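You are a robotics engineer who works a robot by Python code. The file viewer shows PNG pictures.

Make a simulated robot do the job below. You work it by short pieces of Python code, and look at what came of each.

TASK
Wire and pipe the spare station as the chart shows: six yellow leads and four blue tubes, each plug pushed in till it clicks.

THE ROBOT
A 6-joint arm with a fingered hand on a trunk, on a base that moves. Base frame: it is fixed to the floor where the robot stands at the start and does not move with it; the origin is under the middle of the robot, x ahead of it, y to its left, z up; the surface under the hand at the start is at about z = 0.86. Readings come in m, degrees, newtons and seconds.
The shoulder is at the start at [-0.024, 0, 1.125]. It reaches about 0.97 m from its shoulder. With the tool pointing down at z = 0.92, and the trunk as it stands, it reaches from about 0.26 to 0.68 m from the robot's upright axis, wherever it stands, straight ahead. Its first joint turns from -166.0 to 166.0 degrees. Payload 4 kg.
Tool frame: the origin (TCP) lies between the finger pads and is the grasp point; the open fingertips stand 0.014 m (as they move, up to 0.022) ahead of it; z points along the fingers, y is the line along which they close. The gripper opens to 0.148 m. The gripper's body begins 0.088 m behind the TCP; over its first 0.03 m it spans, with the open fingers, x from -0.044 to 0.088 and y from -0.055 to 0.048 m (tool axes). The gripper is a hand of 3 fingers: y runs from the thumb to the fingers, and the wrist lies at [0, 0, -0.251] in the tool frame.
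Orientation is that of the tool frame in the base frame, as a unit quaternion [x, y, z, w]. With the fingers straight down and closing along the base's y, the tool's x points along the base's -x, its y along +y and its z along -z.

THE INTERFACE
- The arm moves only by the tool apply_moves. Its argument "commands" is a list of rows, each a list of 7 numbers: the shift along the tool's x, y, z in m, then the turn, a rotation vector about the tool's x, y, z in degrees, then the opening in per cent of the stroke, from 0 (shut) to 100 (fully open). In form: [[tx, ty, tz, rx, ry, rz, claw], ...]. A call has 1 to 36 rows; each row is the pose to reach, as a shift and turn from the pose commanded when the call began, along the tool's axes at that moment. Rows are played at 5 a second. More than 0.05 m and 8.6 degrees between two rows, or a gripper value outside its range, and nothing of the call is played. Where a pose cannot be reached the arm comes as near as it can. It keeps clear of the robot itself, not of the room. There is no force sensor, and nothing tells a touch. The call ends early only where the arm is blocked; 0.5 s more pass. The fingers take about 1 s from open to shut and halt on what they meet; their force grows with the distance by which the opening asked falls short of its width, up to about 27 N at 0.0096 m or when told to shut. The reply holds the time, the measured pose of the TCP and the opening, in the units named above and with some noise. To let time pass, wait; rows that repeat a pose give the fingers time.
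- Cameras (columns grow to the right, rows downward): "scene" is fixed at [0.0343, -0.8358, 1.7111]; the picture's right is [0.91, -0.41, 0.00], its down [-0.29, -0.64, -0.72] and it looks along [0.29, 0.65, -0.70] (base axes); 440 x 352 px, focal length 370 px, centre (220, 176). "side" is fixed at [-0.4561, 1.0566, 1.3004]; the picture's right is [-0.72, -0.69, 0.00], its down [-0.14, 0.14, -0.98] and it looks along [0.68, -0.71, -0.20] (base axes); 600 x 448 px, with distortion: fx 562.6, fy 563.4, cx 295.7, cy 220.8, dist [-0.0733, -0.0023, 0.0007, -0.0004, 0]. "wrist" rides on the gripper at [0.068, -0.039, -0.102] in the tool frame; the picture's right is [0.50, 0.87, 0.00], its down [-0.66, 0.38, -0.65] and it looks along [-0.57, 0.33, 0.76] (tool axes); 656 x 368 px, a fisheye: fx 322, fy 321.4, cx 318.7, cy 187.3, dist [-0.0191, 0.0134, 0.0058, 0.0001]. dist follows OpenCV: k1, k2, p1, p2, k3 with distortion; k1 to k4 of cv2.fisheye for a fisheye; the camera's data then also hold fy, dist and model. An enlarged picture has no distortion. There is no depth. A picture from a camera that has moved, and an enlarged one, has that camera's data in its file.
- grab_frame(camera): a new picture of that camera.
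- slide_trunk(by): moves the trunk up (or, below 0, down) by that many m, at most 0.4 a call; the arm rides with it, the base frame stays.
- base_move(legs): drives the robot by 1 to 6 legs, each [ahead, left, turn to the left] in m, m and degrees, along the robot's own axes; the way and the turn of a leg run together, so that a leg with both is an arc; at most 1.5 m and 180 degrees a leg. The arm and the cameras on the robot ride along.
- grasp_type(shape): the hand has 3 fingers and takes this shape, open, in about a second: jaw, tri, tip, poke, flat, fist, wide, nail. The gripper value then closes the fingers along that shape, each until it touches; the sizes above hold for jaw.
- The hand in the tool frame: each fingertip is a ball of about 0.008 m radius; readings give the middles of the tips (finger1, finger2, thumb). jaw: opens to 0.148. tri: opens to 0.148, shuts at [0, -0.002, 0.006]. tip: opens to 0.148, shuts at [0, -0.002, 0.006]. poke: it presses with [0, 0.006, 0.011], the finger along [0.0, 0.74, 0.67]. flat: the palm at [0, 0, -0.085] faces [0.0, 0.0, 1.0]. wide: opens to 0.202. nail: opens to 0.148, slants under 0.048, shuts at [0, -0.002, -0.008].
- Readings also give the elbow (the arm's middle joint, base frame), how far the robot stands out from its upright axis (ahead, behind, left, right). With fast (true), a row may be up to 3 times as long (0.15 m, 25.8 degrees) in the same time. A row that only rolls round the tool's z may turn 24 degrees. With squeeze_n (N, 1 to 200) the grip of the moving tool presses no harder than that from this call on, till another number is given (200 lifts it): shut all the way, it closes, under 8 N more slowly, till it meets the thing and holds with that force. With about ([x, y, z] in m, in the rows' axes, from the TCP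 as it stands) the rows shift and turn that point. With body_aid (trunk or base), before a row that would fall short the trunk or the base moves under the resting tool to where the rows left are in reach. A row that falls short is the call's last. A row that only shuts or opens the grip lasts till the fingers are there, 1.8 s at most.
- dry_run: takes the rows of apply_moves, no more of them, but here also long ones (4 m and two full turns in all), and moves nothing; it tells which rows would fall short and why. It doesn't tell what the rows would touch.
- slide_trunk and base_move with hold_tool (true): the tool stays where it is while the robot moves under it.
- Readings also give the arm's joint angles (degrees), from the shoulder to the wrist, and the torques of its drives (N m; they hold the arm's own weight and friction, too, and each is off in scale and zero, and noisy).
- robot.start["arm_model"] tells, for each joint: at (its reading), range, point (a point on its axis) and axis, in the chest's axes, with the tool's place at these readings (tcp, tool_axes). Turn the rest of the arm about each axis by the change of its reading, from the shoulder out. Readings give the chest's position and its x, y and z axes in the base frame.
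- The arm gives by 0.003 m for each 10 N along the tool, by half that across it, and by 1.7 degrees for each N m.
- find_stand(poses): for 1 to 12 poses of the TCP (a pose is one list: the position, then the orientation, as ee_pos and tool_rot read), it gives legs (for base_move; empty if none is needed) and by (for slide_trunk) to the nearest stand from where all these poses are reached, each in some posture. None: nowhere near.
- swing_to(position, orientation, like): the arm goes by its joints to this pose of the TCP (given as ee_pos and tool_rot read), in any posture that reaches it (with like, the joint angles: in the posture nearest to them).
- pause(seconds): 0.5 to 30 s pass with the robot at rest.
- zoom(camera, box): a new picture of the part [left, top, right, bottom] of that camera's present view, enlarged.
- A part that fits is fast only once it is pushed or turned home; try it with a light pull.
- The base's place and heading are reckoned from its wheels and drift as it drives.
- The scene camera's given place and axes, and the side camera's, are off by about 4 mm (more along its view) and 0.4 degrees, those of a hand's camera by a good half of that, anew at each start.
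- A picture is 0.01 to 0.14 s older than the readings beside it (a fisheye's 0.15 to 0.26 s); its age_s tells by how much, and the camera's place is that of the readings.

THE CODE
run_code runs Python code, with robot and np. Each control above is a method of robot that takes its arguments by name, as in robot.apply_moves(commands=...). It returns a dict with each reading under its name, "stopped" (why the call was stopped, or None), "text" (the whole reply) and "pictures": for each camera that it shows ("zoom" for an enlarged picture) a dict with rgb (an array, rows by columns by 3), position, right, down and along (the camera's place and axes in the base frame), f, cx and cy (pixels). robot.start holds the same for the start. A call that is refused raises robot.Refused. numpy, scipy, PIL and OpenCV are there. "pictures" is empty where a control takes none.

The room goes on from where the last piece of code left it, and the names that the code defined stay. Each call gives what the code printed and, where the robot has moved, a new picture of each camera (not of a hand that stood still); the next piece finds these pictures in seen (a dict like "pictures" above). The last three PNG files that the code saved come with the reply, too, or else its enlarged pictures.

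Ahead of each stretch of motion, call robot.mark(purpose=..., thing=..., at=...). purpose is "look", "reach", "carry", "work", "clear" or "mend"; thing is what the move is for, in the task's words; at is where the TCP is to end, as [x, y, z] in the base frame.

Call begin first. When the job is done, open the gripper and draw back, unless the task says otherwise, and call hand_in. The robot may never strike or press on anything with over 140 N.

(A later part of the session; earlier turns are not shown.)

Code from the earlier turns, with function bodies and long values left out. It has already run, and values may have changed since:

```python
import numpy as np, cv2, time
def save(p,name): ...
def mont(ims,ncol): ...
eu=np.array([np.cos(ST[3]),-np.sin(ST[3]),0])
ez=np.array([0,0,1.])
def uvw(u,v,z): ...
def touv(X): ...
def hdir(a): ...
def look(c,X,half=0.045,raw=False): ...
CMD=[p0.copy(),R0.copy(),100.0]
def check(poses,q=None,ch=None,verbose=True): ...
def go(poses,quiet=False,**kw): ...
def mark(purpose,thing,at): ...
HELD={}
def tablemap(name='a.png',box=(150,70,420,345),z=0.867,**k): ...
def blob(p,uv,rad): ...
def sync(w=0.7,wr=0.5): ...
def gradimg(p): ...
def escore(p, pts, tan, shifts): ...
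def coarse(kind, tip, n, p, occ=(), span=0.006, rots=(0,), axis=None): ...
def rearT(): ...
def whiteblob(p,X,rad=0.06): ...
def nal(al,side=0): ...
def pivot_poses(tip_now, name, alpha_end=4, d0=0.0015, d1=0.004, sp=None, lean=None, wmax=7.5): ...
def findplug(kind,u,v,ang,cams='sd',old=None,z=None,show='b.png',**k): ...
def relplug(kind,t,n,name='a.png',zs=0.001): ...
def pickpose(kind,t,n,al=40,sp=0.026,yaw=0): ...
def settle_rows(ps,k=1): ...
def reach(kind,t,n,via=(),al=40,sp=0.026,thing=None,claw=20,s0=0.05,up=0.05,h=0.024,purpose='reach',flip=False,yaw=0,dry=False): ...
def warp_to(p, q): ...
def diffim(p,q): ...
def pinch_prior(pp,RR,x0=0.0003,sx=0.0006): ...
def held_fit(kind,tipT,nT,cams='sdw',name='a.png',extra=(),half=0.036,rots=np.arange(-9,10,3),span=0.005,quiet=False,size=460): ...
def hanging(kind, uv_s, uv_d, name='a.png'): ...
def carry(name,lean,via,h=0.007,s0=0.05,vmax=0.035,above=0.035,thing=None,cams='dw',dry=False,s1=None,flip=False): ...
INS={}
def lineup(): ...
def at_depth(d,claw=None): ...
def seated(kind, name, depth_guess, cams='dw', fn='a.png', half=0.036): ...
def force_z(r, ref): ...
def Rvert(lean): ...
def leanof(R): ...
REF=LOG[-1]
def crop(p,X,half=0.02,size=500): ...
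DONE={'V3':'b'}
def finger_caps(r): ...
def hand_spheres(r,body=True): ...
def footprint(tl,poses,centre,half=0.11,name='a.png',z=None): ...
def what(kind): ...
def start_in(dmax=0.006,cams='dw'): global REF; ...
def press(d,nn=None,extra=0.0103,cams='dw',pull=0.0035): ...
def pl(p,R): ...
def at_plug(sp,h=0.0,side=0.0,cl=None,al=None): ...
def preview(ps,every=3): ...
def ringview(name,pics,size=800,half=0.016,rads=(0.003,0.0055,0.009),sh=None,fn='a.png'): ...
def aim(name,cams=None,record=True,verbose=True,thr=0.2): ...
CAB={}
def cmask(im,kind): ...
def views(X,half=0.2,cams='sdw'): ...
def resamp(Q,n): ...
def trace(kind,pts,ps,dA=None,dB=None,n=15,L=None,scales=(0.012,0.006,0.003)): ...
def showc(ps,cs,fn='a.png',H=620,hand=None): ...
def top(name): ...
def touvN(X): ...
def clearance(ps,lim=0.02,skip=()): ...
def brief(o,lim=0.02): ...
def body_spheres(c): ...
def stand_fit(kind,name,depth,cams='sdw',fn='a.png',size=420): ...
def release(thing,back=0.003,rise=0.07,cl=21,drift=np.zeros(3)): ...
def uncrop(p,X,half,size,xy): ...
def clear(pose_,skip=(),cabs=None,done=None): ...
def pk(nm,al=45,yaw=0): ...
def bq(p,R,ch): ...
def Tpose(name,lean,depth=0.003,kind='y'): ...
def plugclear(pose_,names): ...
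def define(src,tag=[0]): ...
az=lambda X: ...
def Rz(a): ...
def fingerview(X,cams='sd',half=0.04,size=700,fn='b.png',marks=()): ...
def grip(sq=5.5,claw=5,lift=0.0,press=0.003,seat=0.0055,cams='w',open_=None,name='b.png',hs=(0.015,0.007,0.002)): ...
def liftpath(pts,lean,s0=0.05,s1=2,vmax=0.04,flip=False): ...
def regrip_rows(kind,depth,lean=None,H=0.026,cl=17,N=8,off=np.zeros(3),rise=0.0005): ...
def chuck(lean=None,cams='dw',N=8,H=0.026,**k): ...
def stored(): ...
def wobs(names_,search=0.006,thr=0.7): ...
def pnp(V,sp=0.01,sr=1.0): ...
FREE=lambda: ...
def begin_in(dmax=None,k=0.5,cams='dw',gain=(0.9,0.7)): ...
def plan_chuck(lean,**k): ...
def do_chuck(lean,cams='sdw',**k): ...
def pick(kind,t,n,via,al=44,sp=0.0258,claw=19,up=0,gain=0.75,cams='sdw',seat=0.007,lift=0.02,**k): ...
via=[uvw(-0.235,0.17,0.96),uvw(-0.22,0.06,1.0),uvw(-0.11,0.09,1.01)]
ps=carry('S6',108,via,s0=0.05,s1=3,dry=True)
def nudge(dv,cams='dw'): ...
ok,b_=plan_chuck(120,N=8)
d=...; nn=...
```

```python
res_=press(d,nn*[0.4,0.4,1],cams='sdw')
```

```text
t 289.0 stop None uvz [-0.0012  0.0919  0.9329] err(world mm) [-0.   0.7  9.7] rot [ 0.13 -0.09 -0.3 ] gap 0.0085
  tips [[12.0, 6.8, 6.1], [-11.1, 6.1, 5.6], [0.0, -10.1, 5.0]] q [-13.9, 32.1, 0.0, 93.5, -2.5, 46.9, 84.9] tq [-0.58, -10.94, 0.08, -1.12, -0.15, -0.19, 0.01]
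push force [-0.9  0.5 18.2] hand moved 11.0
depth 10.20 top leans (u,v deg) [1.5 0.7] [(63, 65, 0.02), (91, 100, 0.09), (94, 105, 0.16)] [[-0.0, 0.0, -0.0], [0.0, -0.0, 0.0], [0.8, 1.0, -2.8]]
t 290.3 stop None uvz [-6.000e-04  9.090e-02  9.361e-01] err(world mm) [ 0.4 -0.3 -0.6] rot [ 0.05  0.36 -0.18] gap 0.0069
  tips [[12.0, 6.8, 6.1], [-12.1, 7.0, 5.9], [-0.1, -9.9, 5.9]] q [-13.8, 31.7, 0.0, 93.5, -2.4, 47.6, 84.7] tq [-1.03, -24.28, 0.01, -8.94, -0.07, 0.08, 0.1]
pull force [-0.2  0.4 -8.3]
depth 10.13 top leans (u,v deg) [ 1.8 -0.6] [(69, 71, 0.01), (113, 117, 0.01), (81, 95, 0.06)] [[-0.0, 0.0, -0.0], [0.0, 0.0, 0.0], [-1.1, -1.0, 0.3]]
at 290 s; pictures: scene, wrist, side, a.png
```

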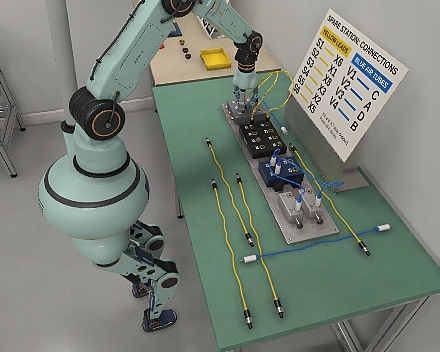

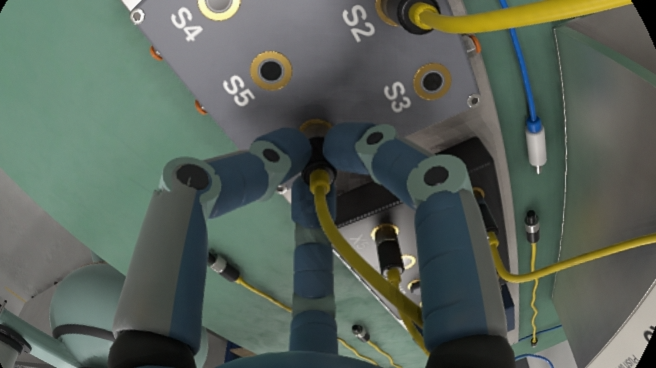

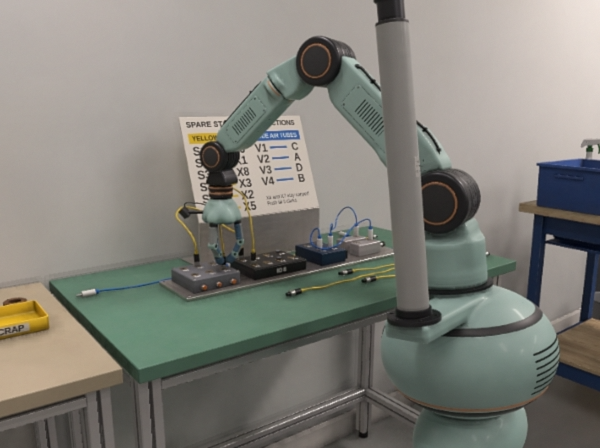

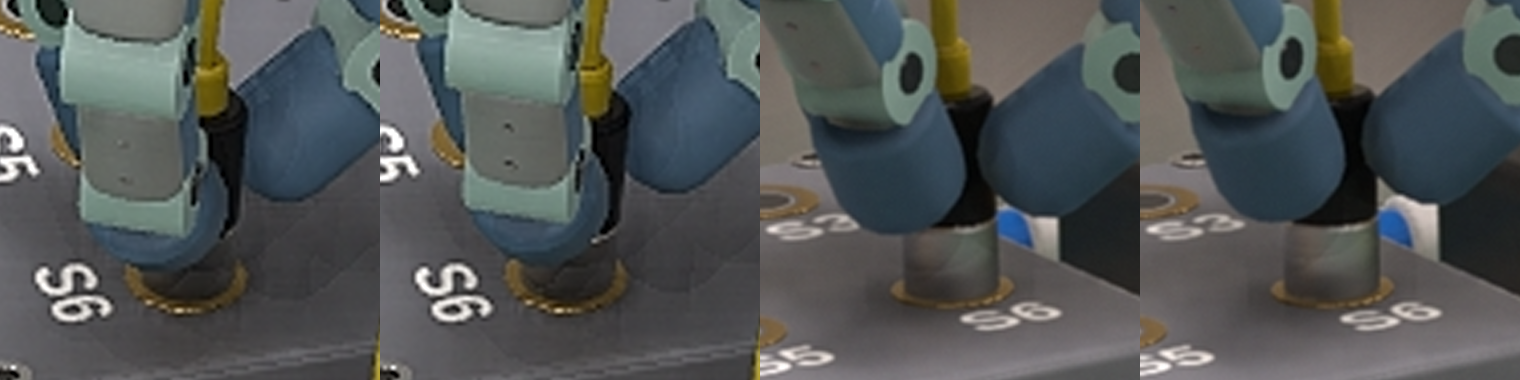

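```python
DONE['S6']='y'
vs=views(uvw(0.04,0.04,1.0),0.17)
CAB['X5']=trace('y',[top('X5'),uvw(0.003,0.0,0.98),uvw(0.02,0.0,1.06),uvw(0.045,0.025,1.11),uvw(0.04,0.055,1.06),uvw(0.01,0.08,0.99),top('S6')],vs,ez,ez); showc(vs,[CAB['X5']],'b.png'); print(touv(CAB['X5'][::6]).round(3).tolist())
```

```text
[[0.0, 0.0, 0.941], [0.002, -0.001, 0.966], [0.011, -0.002, 0.986], [0.024, -0.008, 1.009], [0.037, -0.008, 1.033], [0.028, 0.004, 1.061], [0.032, 0.014, 1.082], [0.06, 0.012, 1.1], [0.062, 0.017, 1.096], [0.043, 0.03, 1.076], [0.028, 0.038, 1.051], [0.021, 0.054, 1.024], [0.023, 0.075, 1.006], [0.015, 0.085, 0.988], [0.004, 0.088, 0.966]]
at 290 s; pictures: b.png
```

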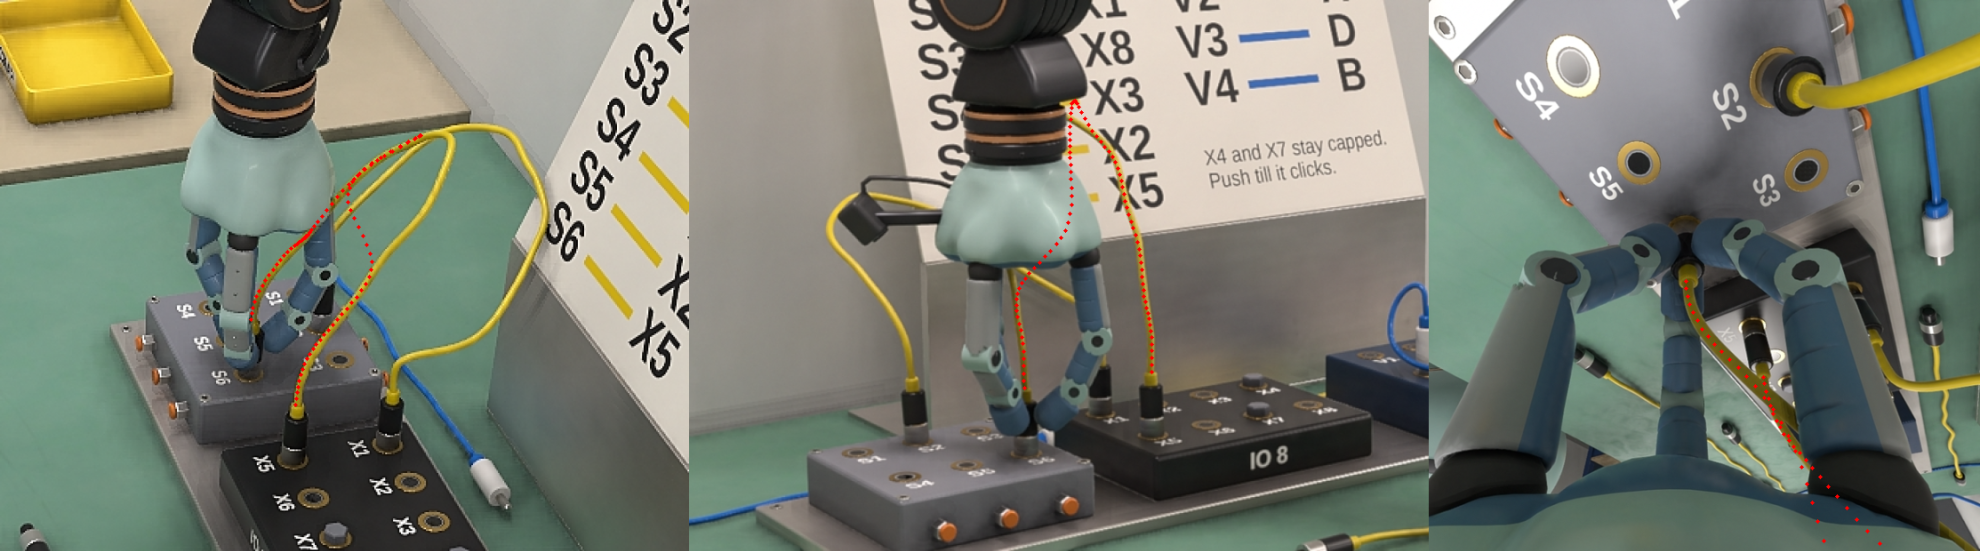

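```python
r=release('yellow lead plug in S6',rise=0.085,drift=hdir(160)*0.045)
vs=views(uvw(0.04,0.04,1.0),0.17)
CAB['X5']=trace('y',[top('X5'),uvw(0.005,0.0,0.975),uvw(0.04,-0.005,1.03),uvw(0.075,0.015,1.08),uvw(0.07,0.05,1.085),uvw(0.04,0.07,1.04),uvw(0.006,0.088,0.975),top('S6')],vs,ez,ez); showc(vs,[CAB['X5']],'b.png'); print(touv(CAB['X5'][::6]).round(3).tolist())
t,n,_=findplug('y',-0.162,0.02,90,cams='sd',show='a.png')
```

```text
rows 6 margin 50 maxstep 4 err 0.0000 q end [-18.  21.  97.  -3.  55.  88.] min|q6| 47
[[0.0, 0.0, 0.941], [0.002, -0.001, 0.968], [0.005, 0.002, 0.996], [0.005, -0.002, 1.023], [0.016, 0.008, 1.047], [0.033, 0.032, 1.046], [0.044, 0.028, 1.061], [0.062, 0.03, 1.075], [0.071, 0.047, 1.067], [0.051, 0.043, 1.052], [0.041, 0.048, 1.038], [0.041, 0.063, 1.017], [0.021, 0.072, 0.999], [0.002, 0.09, 0.986], [0.001, 0.09, 0.963]]
tip uv [-0.1652  0.0154  0.8675] ang 93.2 pitch 0.3 [(183, 186, 0.02), (191, 191, 0.1)] score 4.7
at 292 s; pictures: scene, wrist, side, b.png, a.png
```

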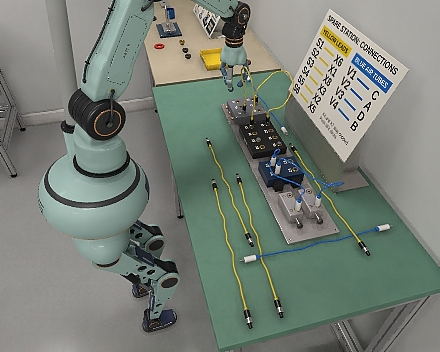

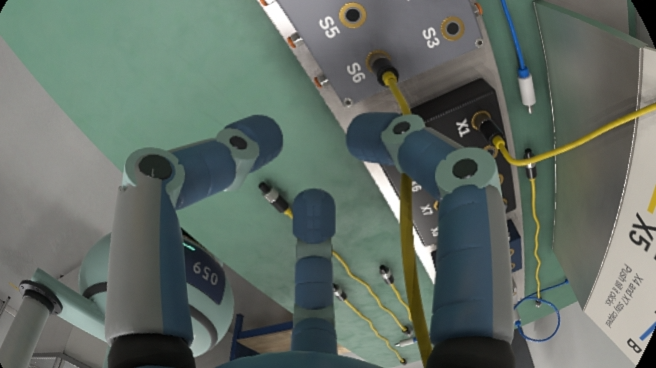

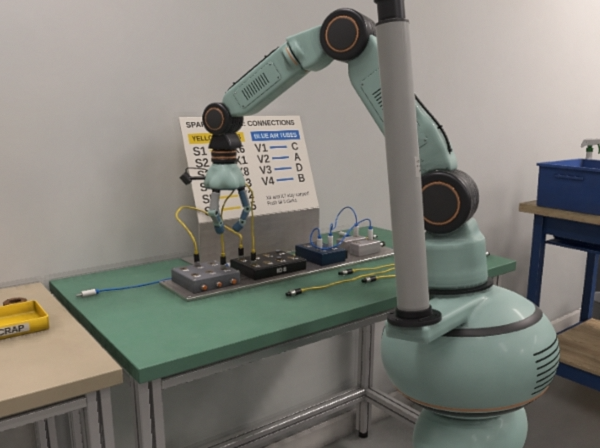

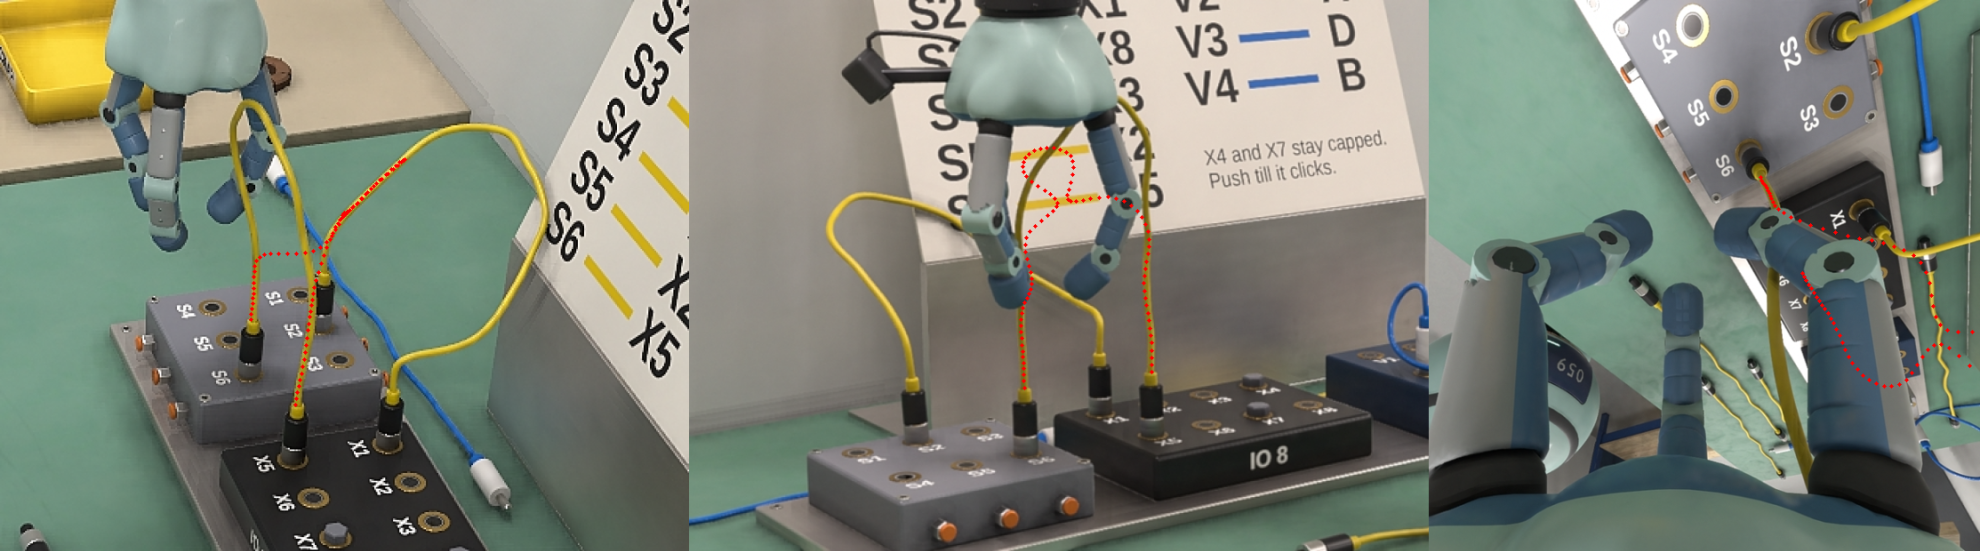

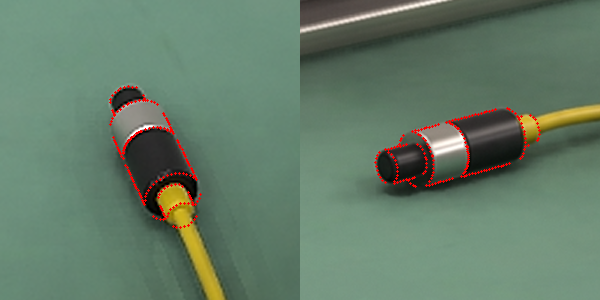

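```python
CAB['X5']=resamp(np.array([top('X5'),uvw(0.0,0.0,0.99),uvw(-0.005,0.005,1.07),uvw(-0.012,0.035,1.115),uvw(-0.012,0.07,1.08),uvw(-0.003,0.088,1.0),top('S6')]),90)
via=[uvw(-0.115,0.135,1.02),uvw(-0.17,0.06,1.0)]
ps=reach('y',t,n,via=via,al=44,sp=0.0258,claw=19,up=0,dry=True); b_=clearance(ps,lim=0.04); print(check(ps,verbose=False)[1][::2].round(0))
```

```text
q [ 22.  29. 132.  65.  53.  14.]
rows 12 margin 15 maxstep 10 err 0.0000 q end [ 22.  29. 132.  65.  53.  14.] min|q6| 53
clear mm(row): cX5 16(0) table 22(11)
[[-19.  20.  97.  -1.  56.  89.]
 [-18.  19. 101.  12.  61.  83.]
 [ -9.  14. 112.  28.  60.  68.]
 [  5.  13. 123.  43.  59.  48.]
 [ 20.  18. 129.  53.  59.  30.]
 [ 23.  27. 132.  63.  54.  16.]]
at 292 s; pictures: none, as the robot has not moved
```

```python
tT,nT=pick('y',t,n,via)
via=[uvw(-0.168,0.0,0.955),uvw(-0.175,0.12,1.01),uvw(-0.16,0.205,1.05),uvw(-0.06,0.17,1.04)]
for lean in (110,120):
    ps=carry('S5',lean,via,s0=0.1,dry=True); b_=clearance(ps)
preview(ps)
X=uvw(0.0,0.04,1.0); save(mont([crop(look(c,X,0.17),X,0.17,700) for c in 'sd'],2),'a.png')
```

```text
q [ 22.  29. 132.  65.  53.  14.]
rows 12 margin 15 maxstep 10 err 0.0000 q end [ 22.  29. 132.  65.  53.  14.] min|q6| 53
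t 294.9 stop None uvz [-0.1637 -0.0238  0.9061] err(world mm) [-0.7 -0.6  1.8] rot [-0.01  0.08 -0.06] gap 0.0274
  tips [[18.3, 12.0, 6.3], [-19.2, 10.9, 6.7], [-0.1, -21.9, 6.3]] q [22.6, 28.5, 0.0, 131.9, 64.8, 53.3, 14.1] tq [0.04, -15.66, 0.47, -2.25, 0.26, 0.73, 0.05]
hand camera: shift uvz [-1.2  0.3 -0.8] ang 92.4 [(126, 138, 0.06)] score 4.3
rows 7 margin 15 maxstep 2 err 0.0000 q end [ 22.  34. 131.  69.  51.   9.] min|q6| 51
t 297.3 stop None uvz [-0.1639 -0.0197  0.8753] err(world mm) [ 0.1 -0.9  2.7] rot [-0.01  0.05 -0.01] gap 0.0143
  tips [[12.9, 4.4, 5.5], [-14.0, 4.1, 5.2], [-0.3, -11.6, 5.3]] q [21.7, 33.4, 0.0, 131.5, 69.3, 51.2, 9.0] tq [0.17, -14.3, 0.26, -1.52, 0.02, -0.15, 0.04]
table force [0.4 0.4 5.1]
t 298.6 stop None uvz [-0.1635 -0.0187  0.8988] err(world mm) [ 0.7  0.  -0.8] rot [-0.01 -0.05 -0.05] gap 0.0134
  tips [[12.5, 5.7, 5.2], [-14.5, 4.9, 6.0], [0.2, -11.3, 4.0]] q [21.9, 29.1, 0.0, 132.4, 66.6, 52.4, 13.0] tq [0.3, -15.58, 0.19, -2.0, 0.17, 0.94, 0.0]
tip [  0.4 -16.5  30. ] alpha 41.8 side 0.1 tilt 87.8 sp 24.2 off [ 0.3 -1.6 -1.5] [(11, 79, 0.02), (142, 142, 0.1), (108, 123, 0.05)] score [3.8, 0.8, 4.7] shifts [[3.4, -1.5, -0.1], [0.5, 0.2, -1.5], [-0.0, 0.0, 0.0]]
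q [-34.  46.  78. -44.  76. 135.]
rows 21 margin 13 maxstep 11 err 0.0000 q end [-34.  46.  78. -44.  76. 135.] min|q6| 53
clear mm(row): S 6(20)
q [-35.  42.  86. -49.  68. 133.]
rows 22 margin 13 maxstep 11 err 0.0000 q end [-35.  42.  86. -49.  68. 133.] min|q6| 53
clear mm(row): S 6(21) pS6 18(21)
0 tip [-0.166  0.02   0.906] nose az 93 pitch -2 hand lean 273/46 low 0.897 cam [-0.09  -0.06   1.022]
3 tip [-0.183  0.086  0.974] nose az 103 pitch -4 hand lean 291/45 low 0.964 cam [-0.08   0.028  1.081]
6 tip [-0.199  0.159  0.998] nose az 120 pitch -12 hand lean 322/40 low 0.990 cam [-0.072  0.153  1.094]
9 tip [-0.203  0.216  1.019] nose az 136 pitch -26 hand lean 356/34 low 1.018 cam [-0.079  0.265  1.107]
12 tip [-0.177  0.221  1.015] nose az 151 pitch -43 hand lean 36/30 low 1.022 cam [-0.078  0.314  1.099]
15 tip [-0.102  0.186  0.999] nose az 164 pitch -63 hand lean 77/31 low 1.011 cam [-0.039  0.306  1.083]
18 tip [-0.028  0.146  0.968] nose az 177 pitch -83 hand lean 111/39 low 0.979 cam [-0.007  0.279  1.054]
21 tip [0.    0.13  0.912] nose az -41 pitch -90 hand lean 120/42 low 0.922 cam [0.007 0.264 0.999]
at 299 s; pictures: scene, wrist, side, b.png, a.png
```

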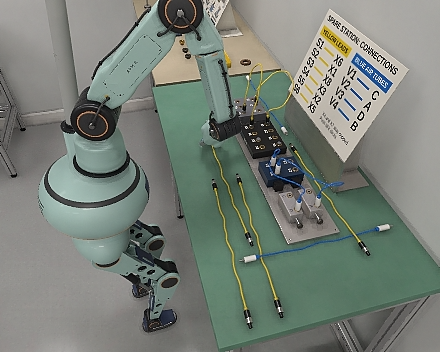

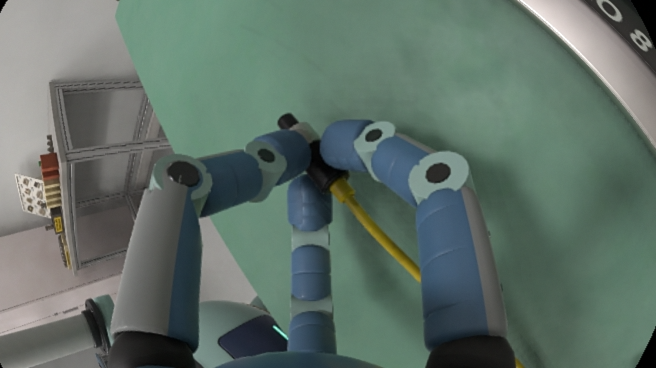

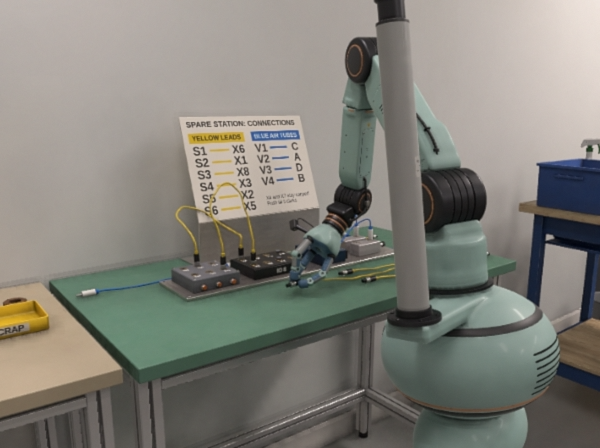

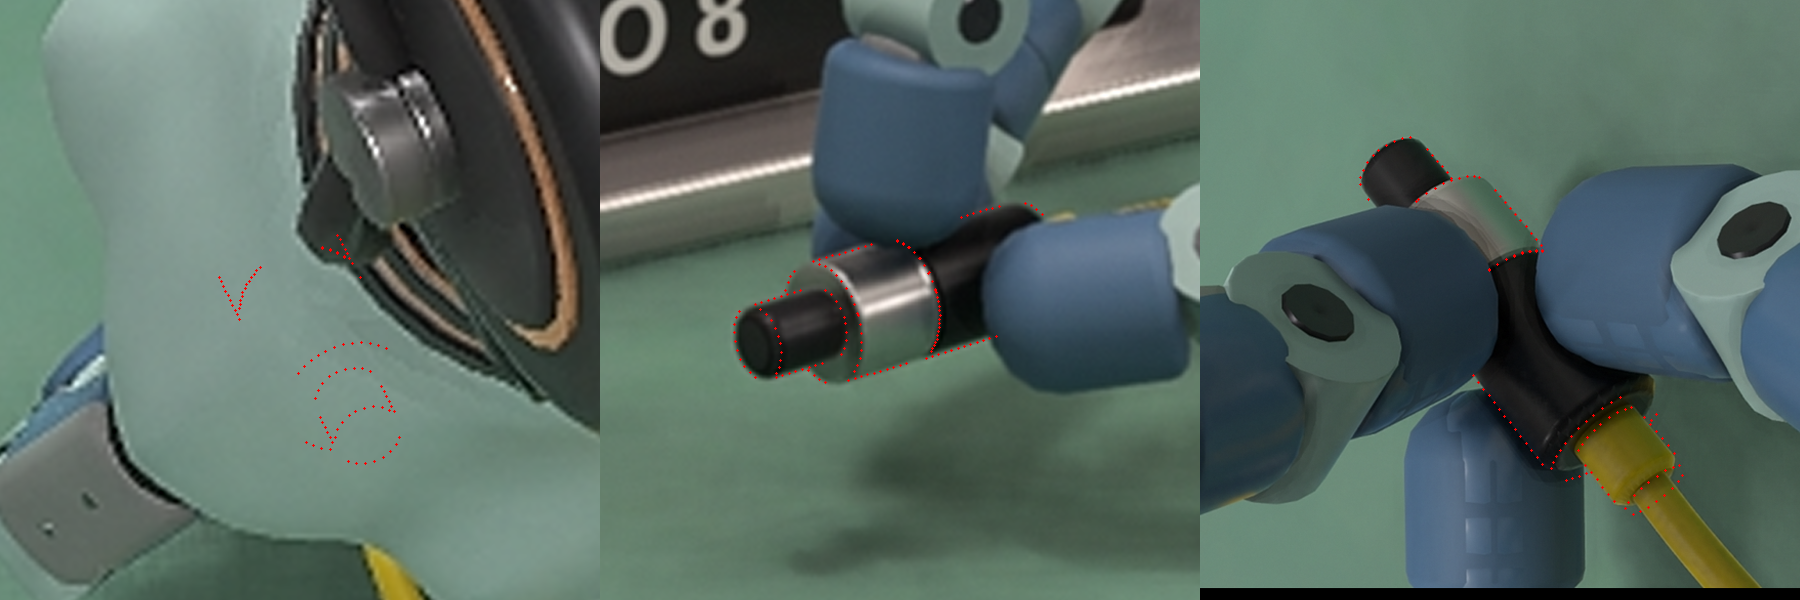

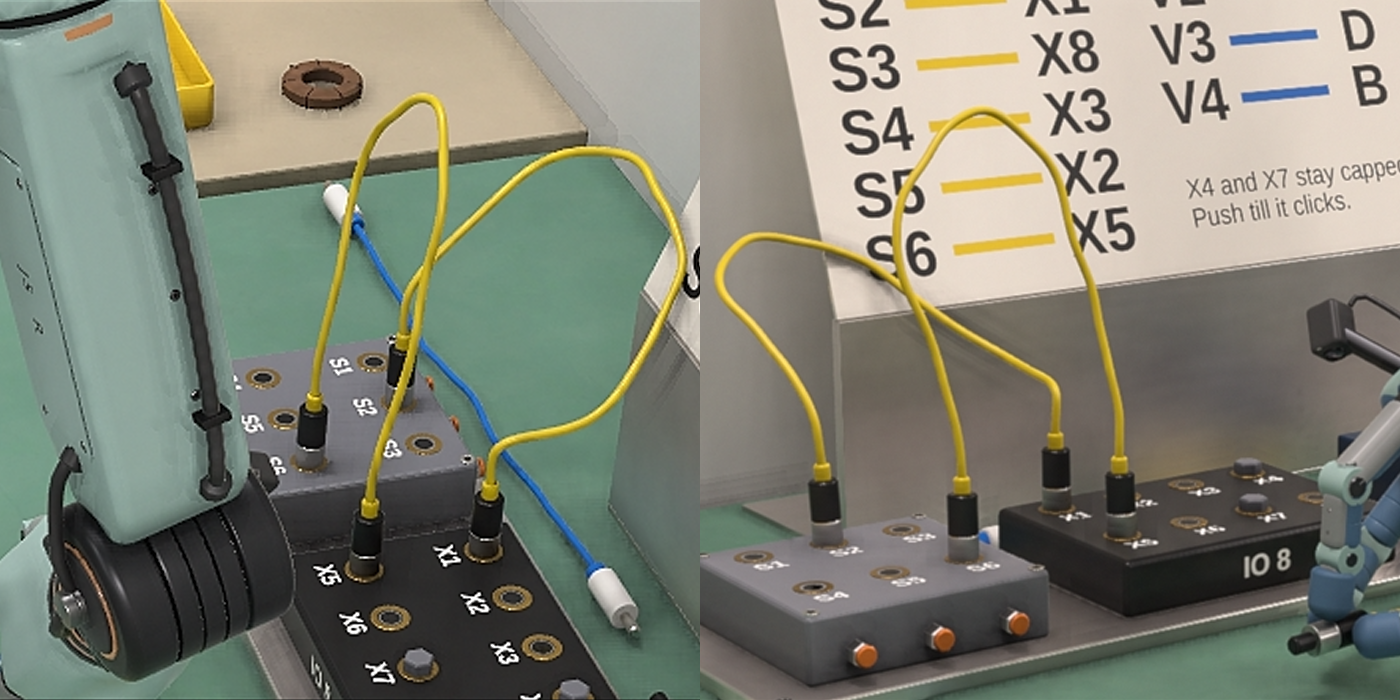

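```python
r=carry('S5',115,via,s0=0.1,cams='sdw')
```

```text
q [-34.  44.  82. -46.  72. 134.]
rows 21 margin 13 maxstep 11 err 0.0000 q end [-34.  44.  82. -46.  72. 134.] min|q6| 53
t 303.6 stop None uvz [-0.0026  0.1366  0.946 ] err(world mm) [ 0.9 -0.4  1.1] rot [-0.    0.14 -0.31] gap 0.013
  tips [[12.4, 4.9, 4.8], [-14.5, 4.9, 6.0], [-0.4, -9.5, 3.8]] q [-34.4, 43.9, 0.0, 81.7, -46.0, 72.3, 133.5] tq [-1.69, -22.58, 0.0, -5.75, -0.52, 0.48, 0.07]
tip [  0.1 -15.8  30.9] alpha 40.5 side -0.4 tilt 1.4 sp 24.4 off [ 0.4 -1.5 -1.2] [(159, 162, 0.01), (122, 124, 0.1), (107, 124, 0.07)] score [3.4, 3.7, 4.4] shifts [[1.3, -0.5, -0.6], [-0.7, -0.6, 0.9], [0.0, -0.0, -0.0]]
[('s', 0.72, [-0.3, 0.2, 0.0], [2.1, -2.0, 6.8]), ('d', 0.87, [0.1, 0.0, 0.1], [-0.2, -2.0, 8.3]), ('w', 0.67, [-1.3, 1.0, -0.7], [1.8, -2.4, 8.1])]
tip - socket (u,v,z mm) [ 1.97 -2.89  7.64] sd [0.1  0.12 0.1 ]
at 304 s; pictures: scene, wrist, side, a.png
```

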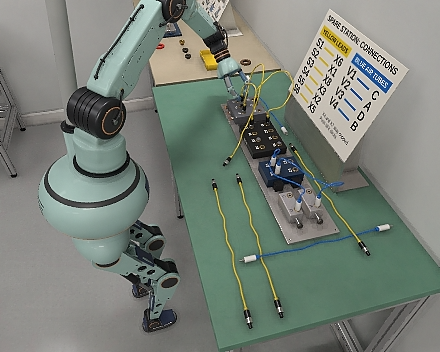

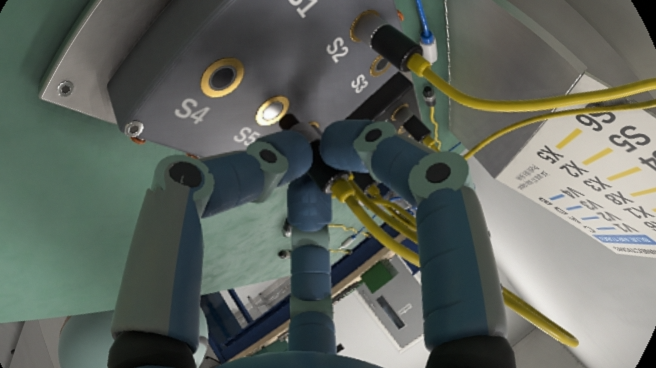

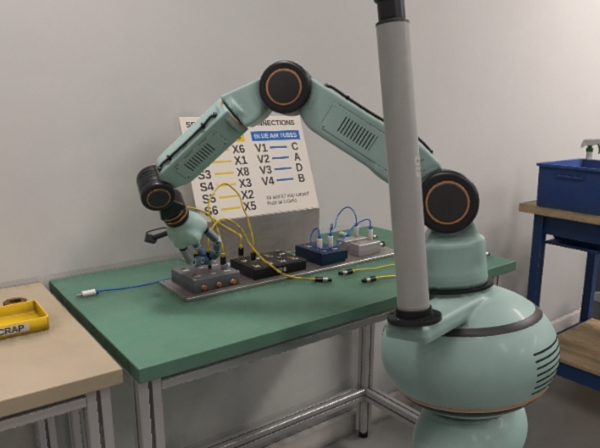

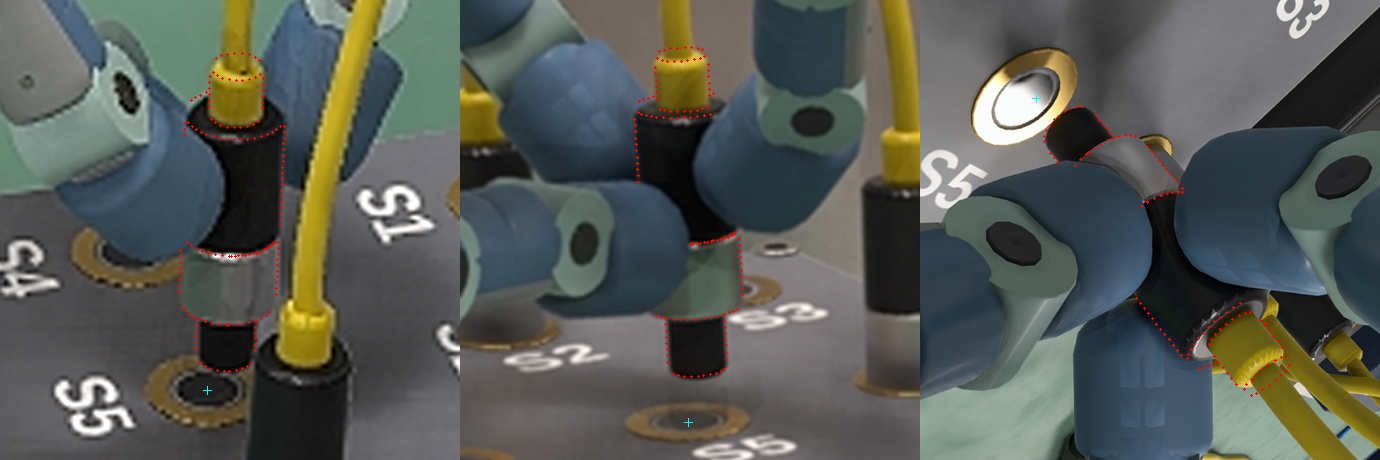

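```python
d,nn=begin_in(dmax=0.0063,cams='sdw',k=0.7,gain=(0.85,0.85))
X=uvw(-0.02,0.03,0.98); save(mont([crop(look(c,X,0.17),X,0.17,700) for c in 'sd'],2),'b.png')
ok,b_=plan_chuck(120,N=8)
```

```text
rows 7 margin 37 maxstep 1 err 0.0000 q end [-34.  45.  82. -46.  70. 135.] min|q6| 70
t 305.7 stop None uvz [-0.0052  0.1394  0.9327] err(world mm) [-0.1  0.8  1.4] rot [-0.07 -0.27 -0.01] gap 0.0137
  tips [[12.7, 3.9, 5.4], [-13.2, 5.7, 4.8], [0.4, -9.1, 3.3]] q [-34.6, 44.5, 0.0, 82.8, -46.2, 70.3, 135.2] tq [-1.26, -20.4, -0.06, -4.81, -0.13, 0.21, 0.06]
force [-0.5  0.9  4.1]
tip [  1.1 -14.2  28.9] alpha 43.8 side 1.6 tilt 3.4 sp 21.9 off [ 0.2 -0.1 -0.1] [(159, 164, 0.01), (116, 121, 0.09), (106, 115, 0.08)] score [2.8, 3.8, 4.1] shifts [[0.7, -0.3, -0.5], [-0.8, -1.2, 1.0], [-0.0, -0.0, 0.0]]
[('s', 0.65, [-0.4, 0.2, -0.1], [1.0, 1.7, -4.1]), ('d', 0.72, [-0.0, -0.0, -0.1], [-0.9, 0.9, -2.7]), ('w', 0.52, [-0.5, 0.8, -1.0], [0.4, 1.3, -2.7])]
tip - socket (u,v,z mm) [ 0.12  0.28 -3.1 ] sd [0.13 0.14 0.12]
depth 3.29 top leans (u,v deg) [-1.1 -2.9] [(154, 157, 0.02), (104, 107, 0.09), (87, 96, 0.07)] [[-0.0, 0.0, 0.0], [-0.0, -0.0, -0.0], [-0.2, -0.1, -1.1]]
g0 [-0.6  9.2  5. ] h0 22.1
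rows 9 margin 37 maxstep 8 err 0.0000 q end [-18.  33.  89.  -3.  50.  88.] min|q6| 50
clear mm(row): cX5 -4(9) S -2(0) pS6 4(10) cX1 5(10) pS2 7(10)
at 312 s; pictures: scene, wrist, side, a.png, b.png
```

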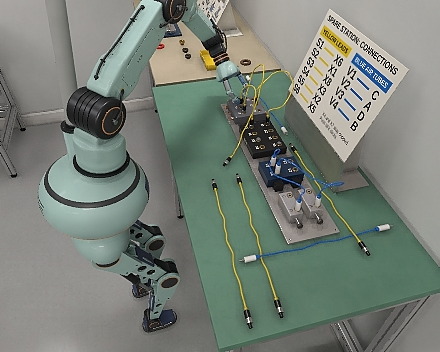

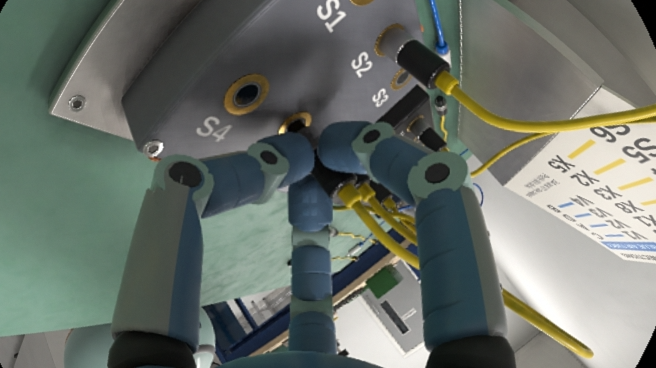

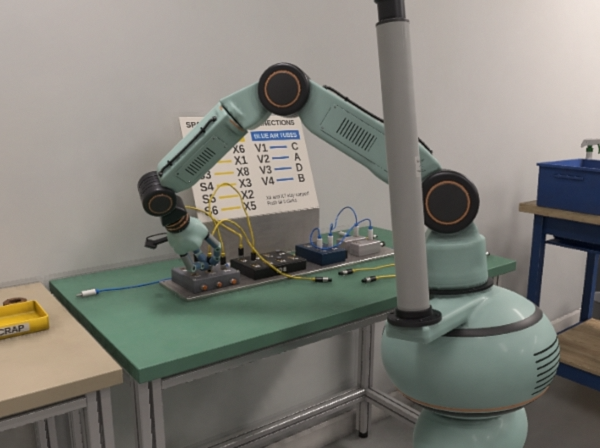

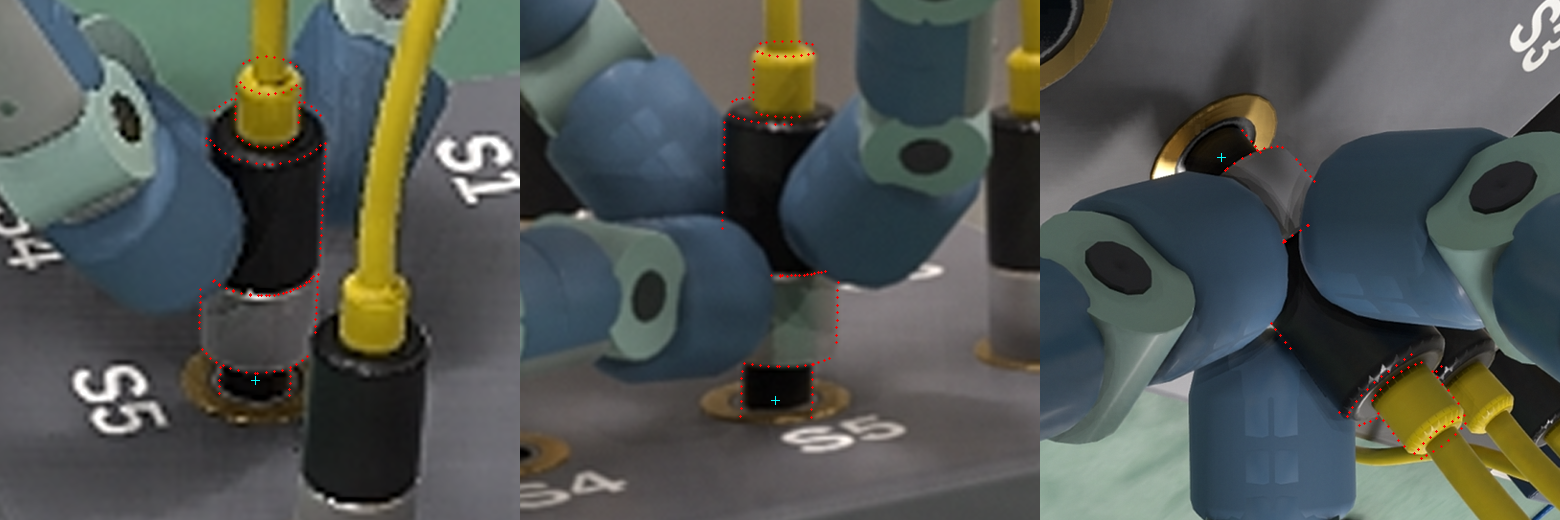

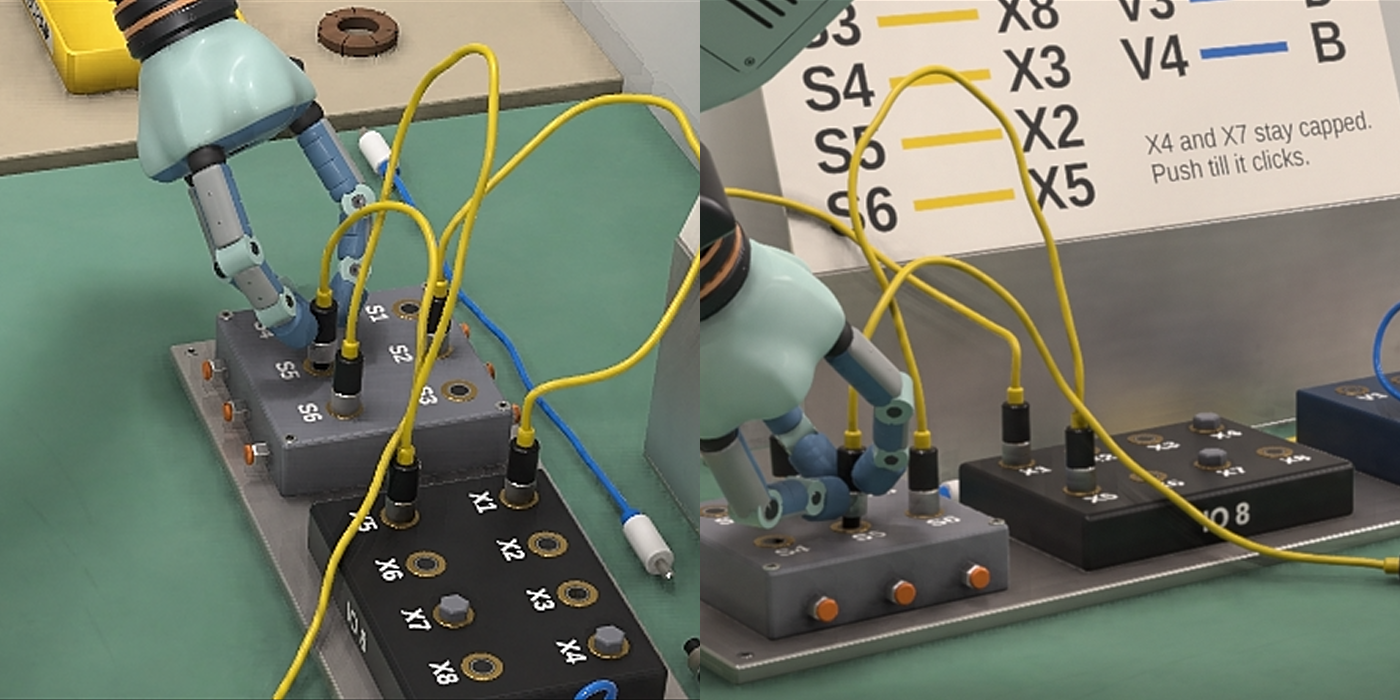

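```python
d,nn=chuck(120,cams='sdw',off=-INS['nn']*[1,1,0]*0.03,rise=0.0012,N=8,cl=16,H=0.027)
```

```text
g0 [-0.6  9.2  5. ] h0 22.6
rows 9 margin 37 maxstep 8 err 0.0000 q end [-18.  33.  89.  -3.  51.  88.] min|q6| 51
t 318.2 stop None uvz [-5.000e-04  1.323e-01  9.447e-01] err(world mm) [0.3 1.1 0.5] rot [ 0.02 -0.11  0.18] gap 0.0239
  tips [[18.5, 9.7, 5.5], [-16.5, 9.4, 5.8], [-0.2, -20.0, 5.6]] q [-17.8, 33.1, 0.0, 89.1, -3.0, 50.6, 88.6] tq [-0.36, -20.21, -0.13, -6.05, 0.05, 0.06, 0.04]
t 320.3 stop None uvz [-0.0012  0.1314  0.9464] err(world mm) [-0.5  0.3  2.2] rot [-0.11 -0.02  0.18] gap 0.0125
  tips [[11.6, 5.8, 4.9], [-10.4, 4.8, 5.2], [1.0, -10.5, 4.9]] q [-17.8, 33.0, 0.0, 89.1, -3.1, 50.7, 88.6] tq [-1.23, -21.18, -0.33, -7.03, 0.09, -0.04, 0.04]
depth 0.97 top leans (u,v deg) [1.2 0.4] [(98, 104, 0.03), (127, 136, 0.01), (91, 99, 0.11)] [[-0.0, -0.0, -0.0], [0.0, 0.0, 0.0], [-0.2, -0.0, -0.6]]
at 320 s; pictures: scene, wrist, side, a.png
```

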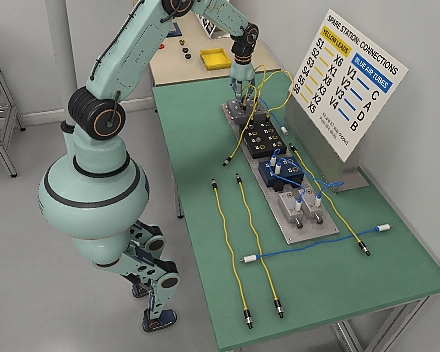

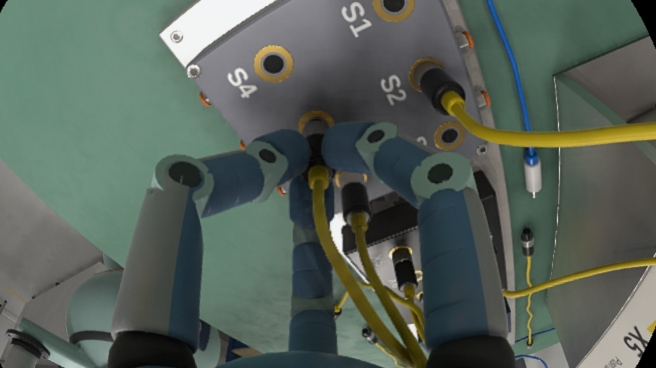

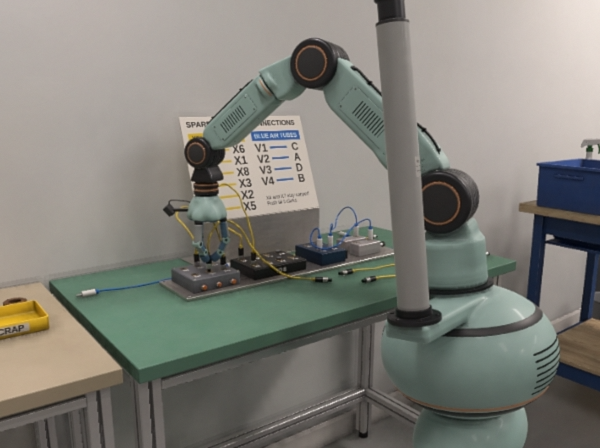

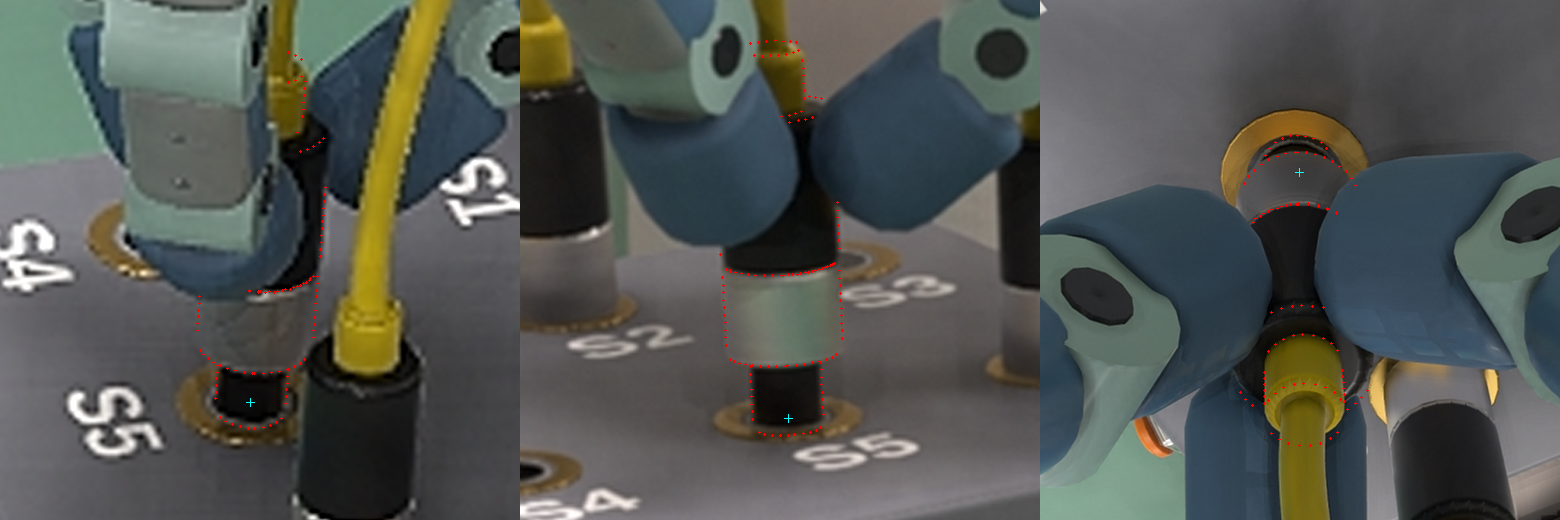

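```python
res_=press(d,nn*[0.6,0.6,1],cams='sdw')
```

```text
t 321.9 stop None uvz [-7.000e-04  1.321e-01  9.351e-01] err(world mm) [ 0.4  1.1 10.2] rot [-0.07 -0.25  0.18] gap 0.0134
  tips [[12.5, 5.7, 3.9], [-10.4, 4.8, 5.2], [1.0, -10.5, 4.9]] q [-17.7, 34.1, 0.0, 89.3, -3.2, 49.3, 88.6] tq [-0.13, -11.83, -0.04, -2.2, -0.12, -0.64, 0.05]
push force [-2.6 -0.5 16.5] hand moved 11.3
depth 10.13 top leans (u,v deg) [1.3 0.6] [(72, 72, 0.03), (93, 106, 0.01), (86, 97, 0.11)] [[-0.0, 0.0, -0.0], [0.0, 0.0, 0.0], [1.3, 1.7, -2.2]]
t 323.9 stop None uvz [-0.0012  0.1307  0.938 ] err(world mm) [-0.3 -0.3 -0.4] rot [-0.   -0.    0.18] gap 0.0127
  tips [[12.2, 6.0, 4.4], [-11.7, 4.6, 5.2], [0.6, -10.7, 4.4]] q [-17.6, 33.6, 0.0, 89.6, -3.0, 49.7, 88.5] tq [-0.79, -26.06, 0.21, -9.74, -0.12, -0.04, 0.11]
pull force [ -0.7   0.1 -10.9]
depth 9.66 top leans (u,v deg) [ 1.3 -0.5] [(88, 90, 0.02), (105, 117, 0.09), (87, 97, 0.08)] [[-0.0, 0.0, -0.0], [0.0, -0.0, 0.0], [-0.7, -0.3, -0.3]]
at 324 s; pictures: scene, wrist, side, a.png
```

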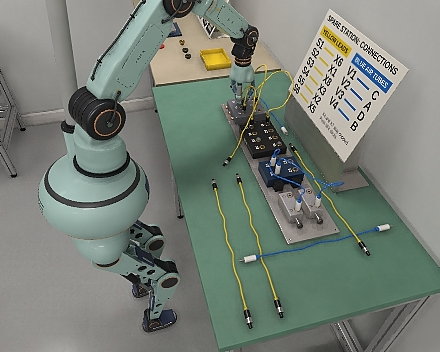

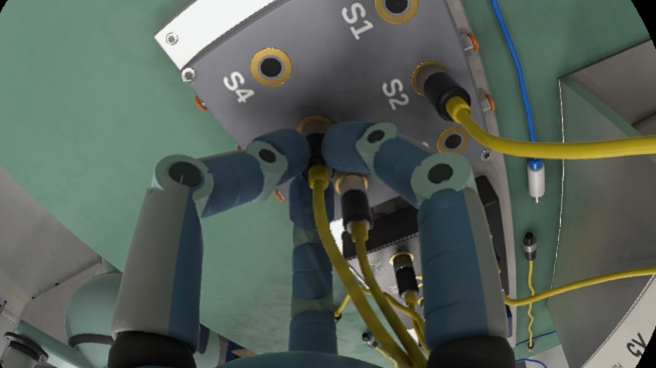

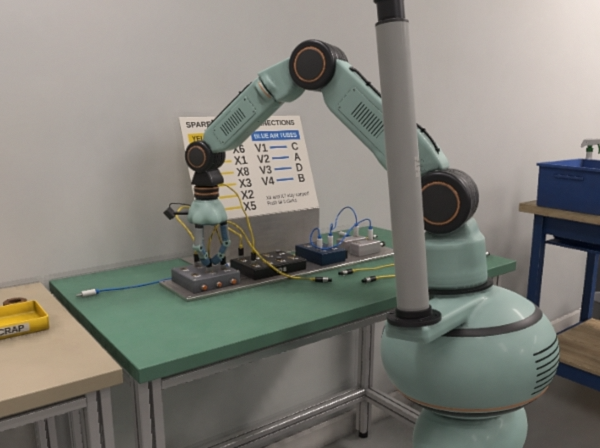

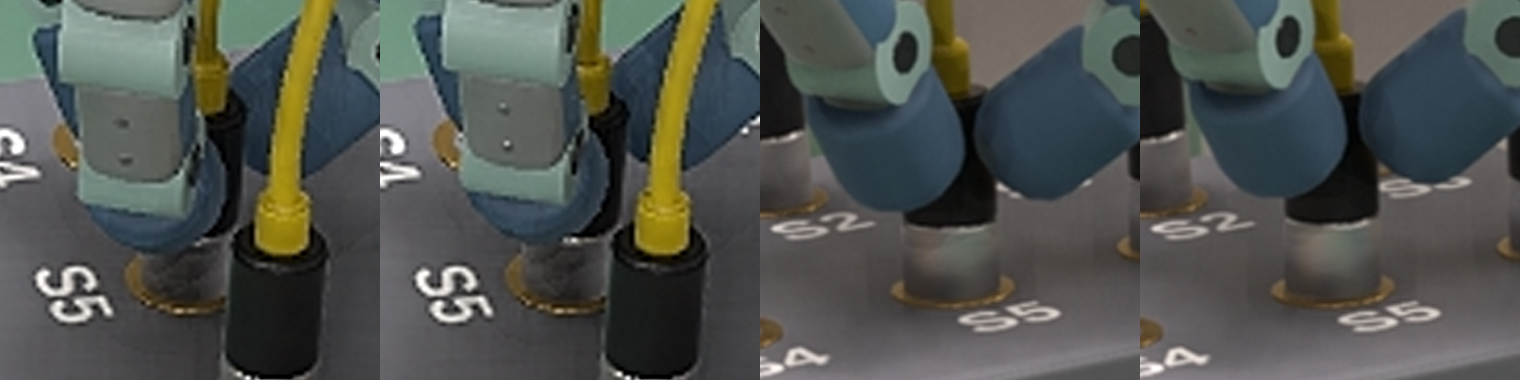

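```python
DONE['S5']='y'
r=release('yellow lead plug in S5',rise=0.085,cl=19,drift=hdir(130)*0.05)
sc8=tablemap('a.png',ur=(-0.33,0.2),vr=(-0.45,0.3),res=0.0006)
X=uvw(-0.03,0.0,0.97); save(mont([crop(look(c,X,0.2),X,0.2,800) for c in 'sd'],2),'b.png')
```

```text
rows 6 margin 56 maxstep 4 err 0.0000 q end [-23.  26.  88.  -3.  59.  94.] min|q6| 49
at 326 s; pictures: scene, wrist, side, a.png, b.png
```

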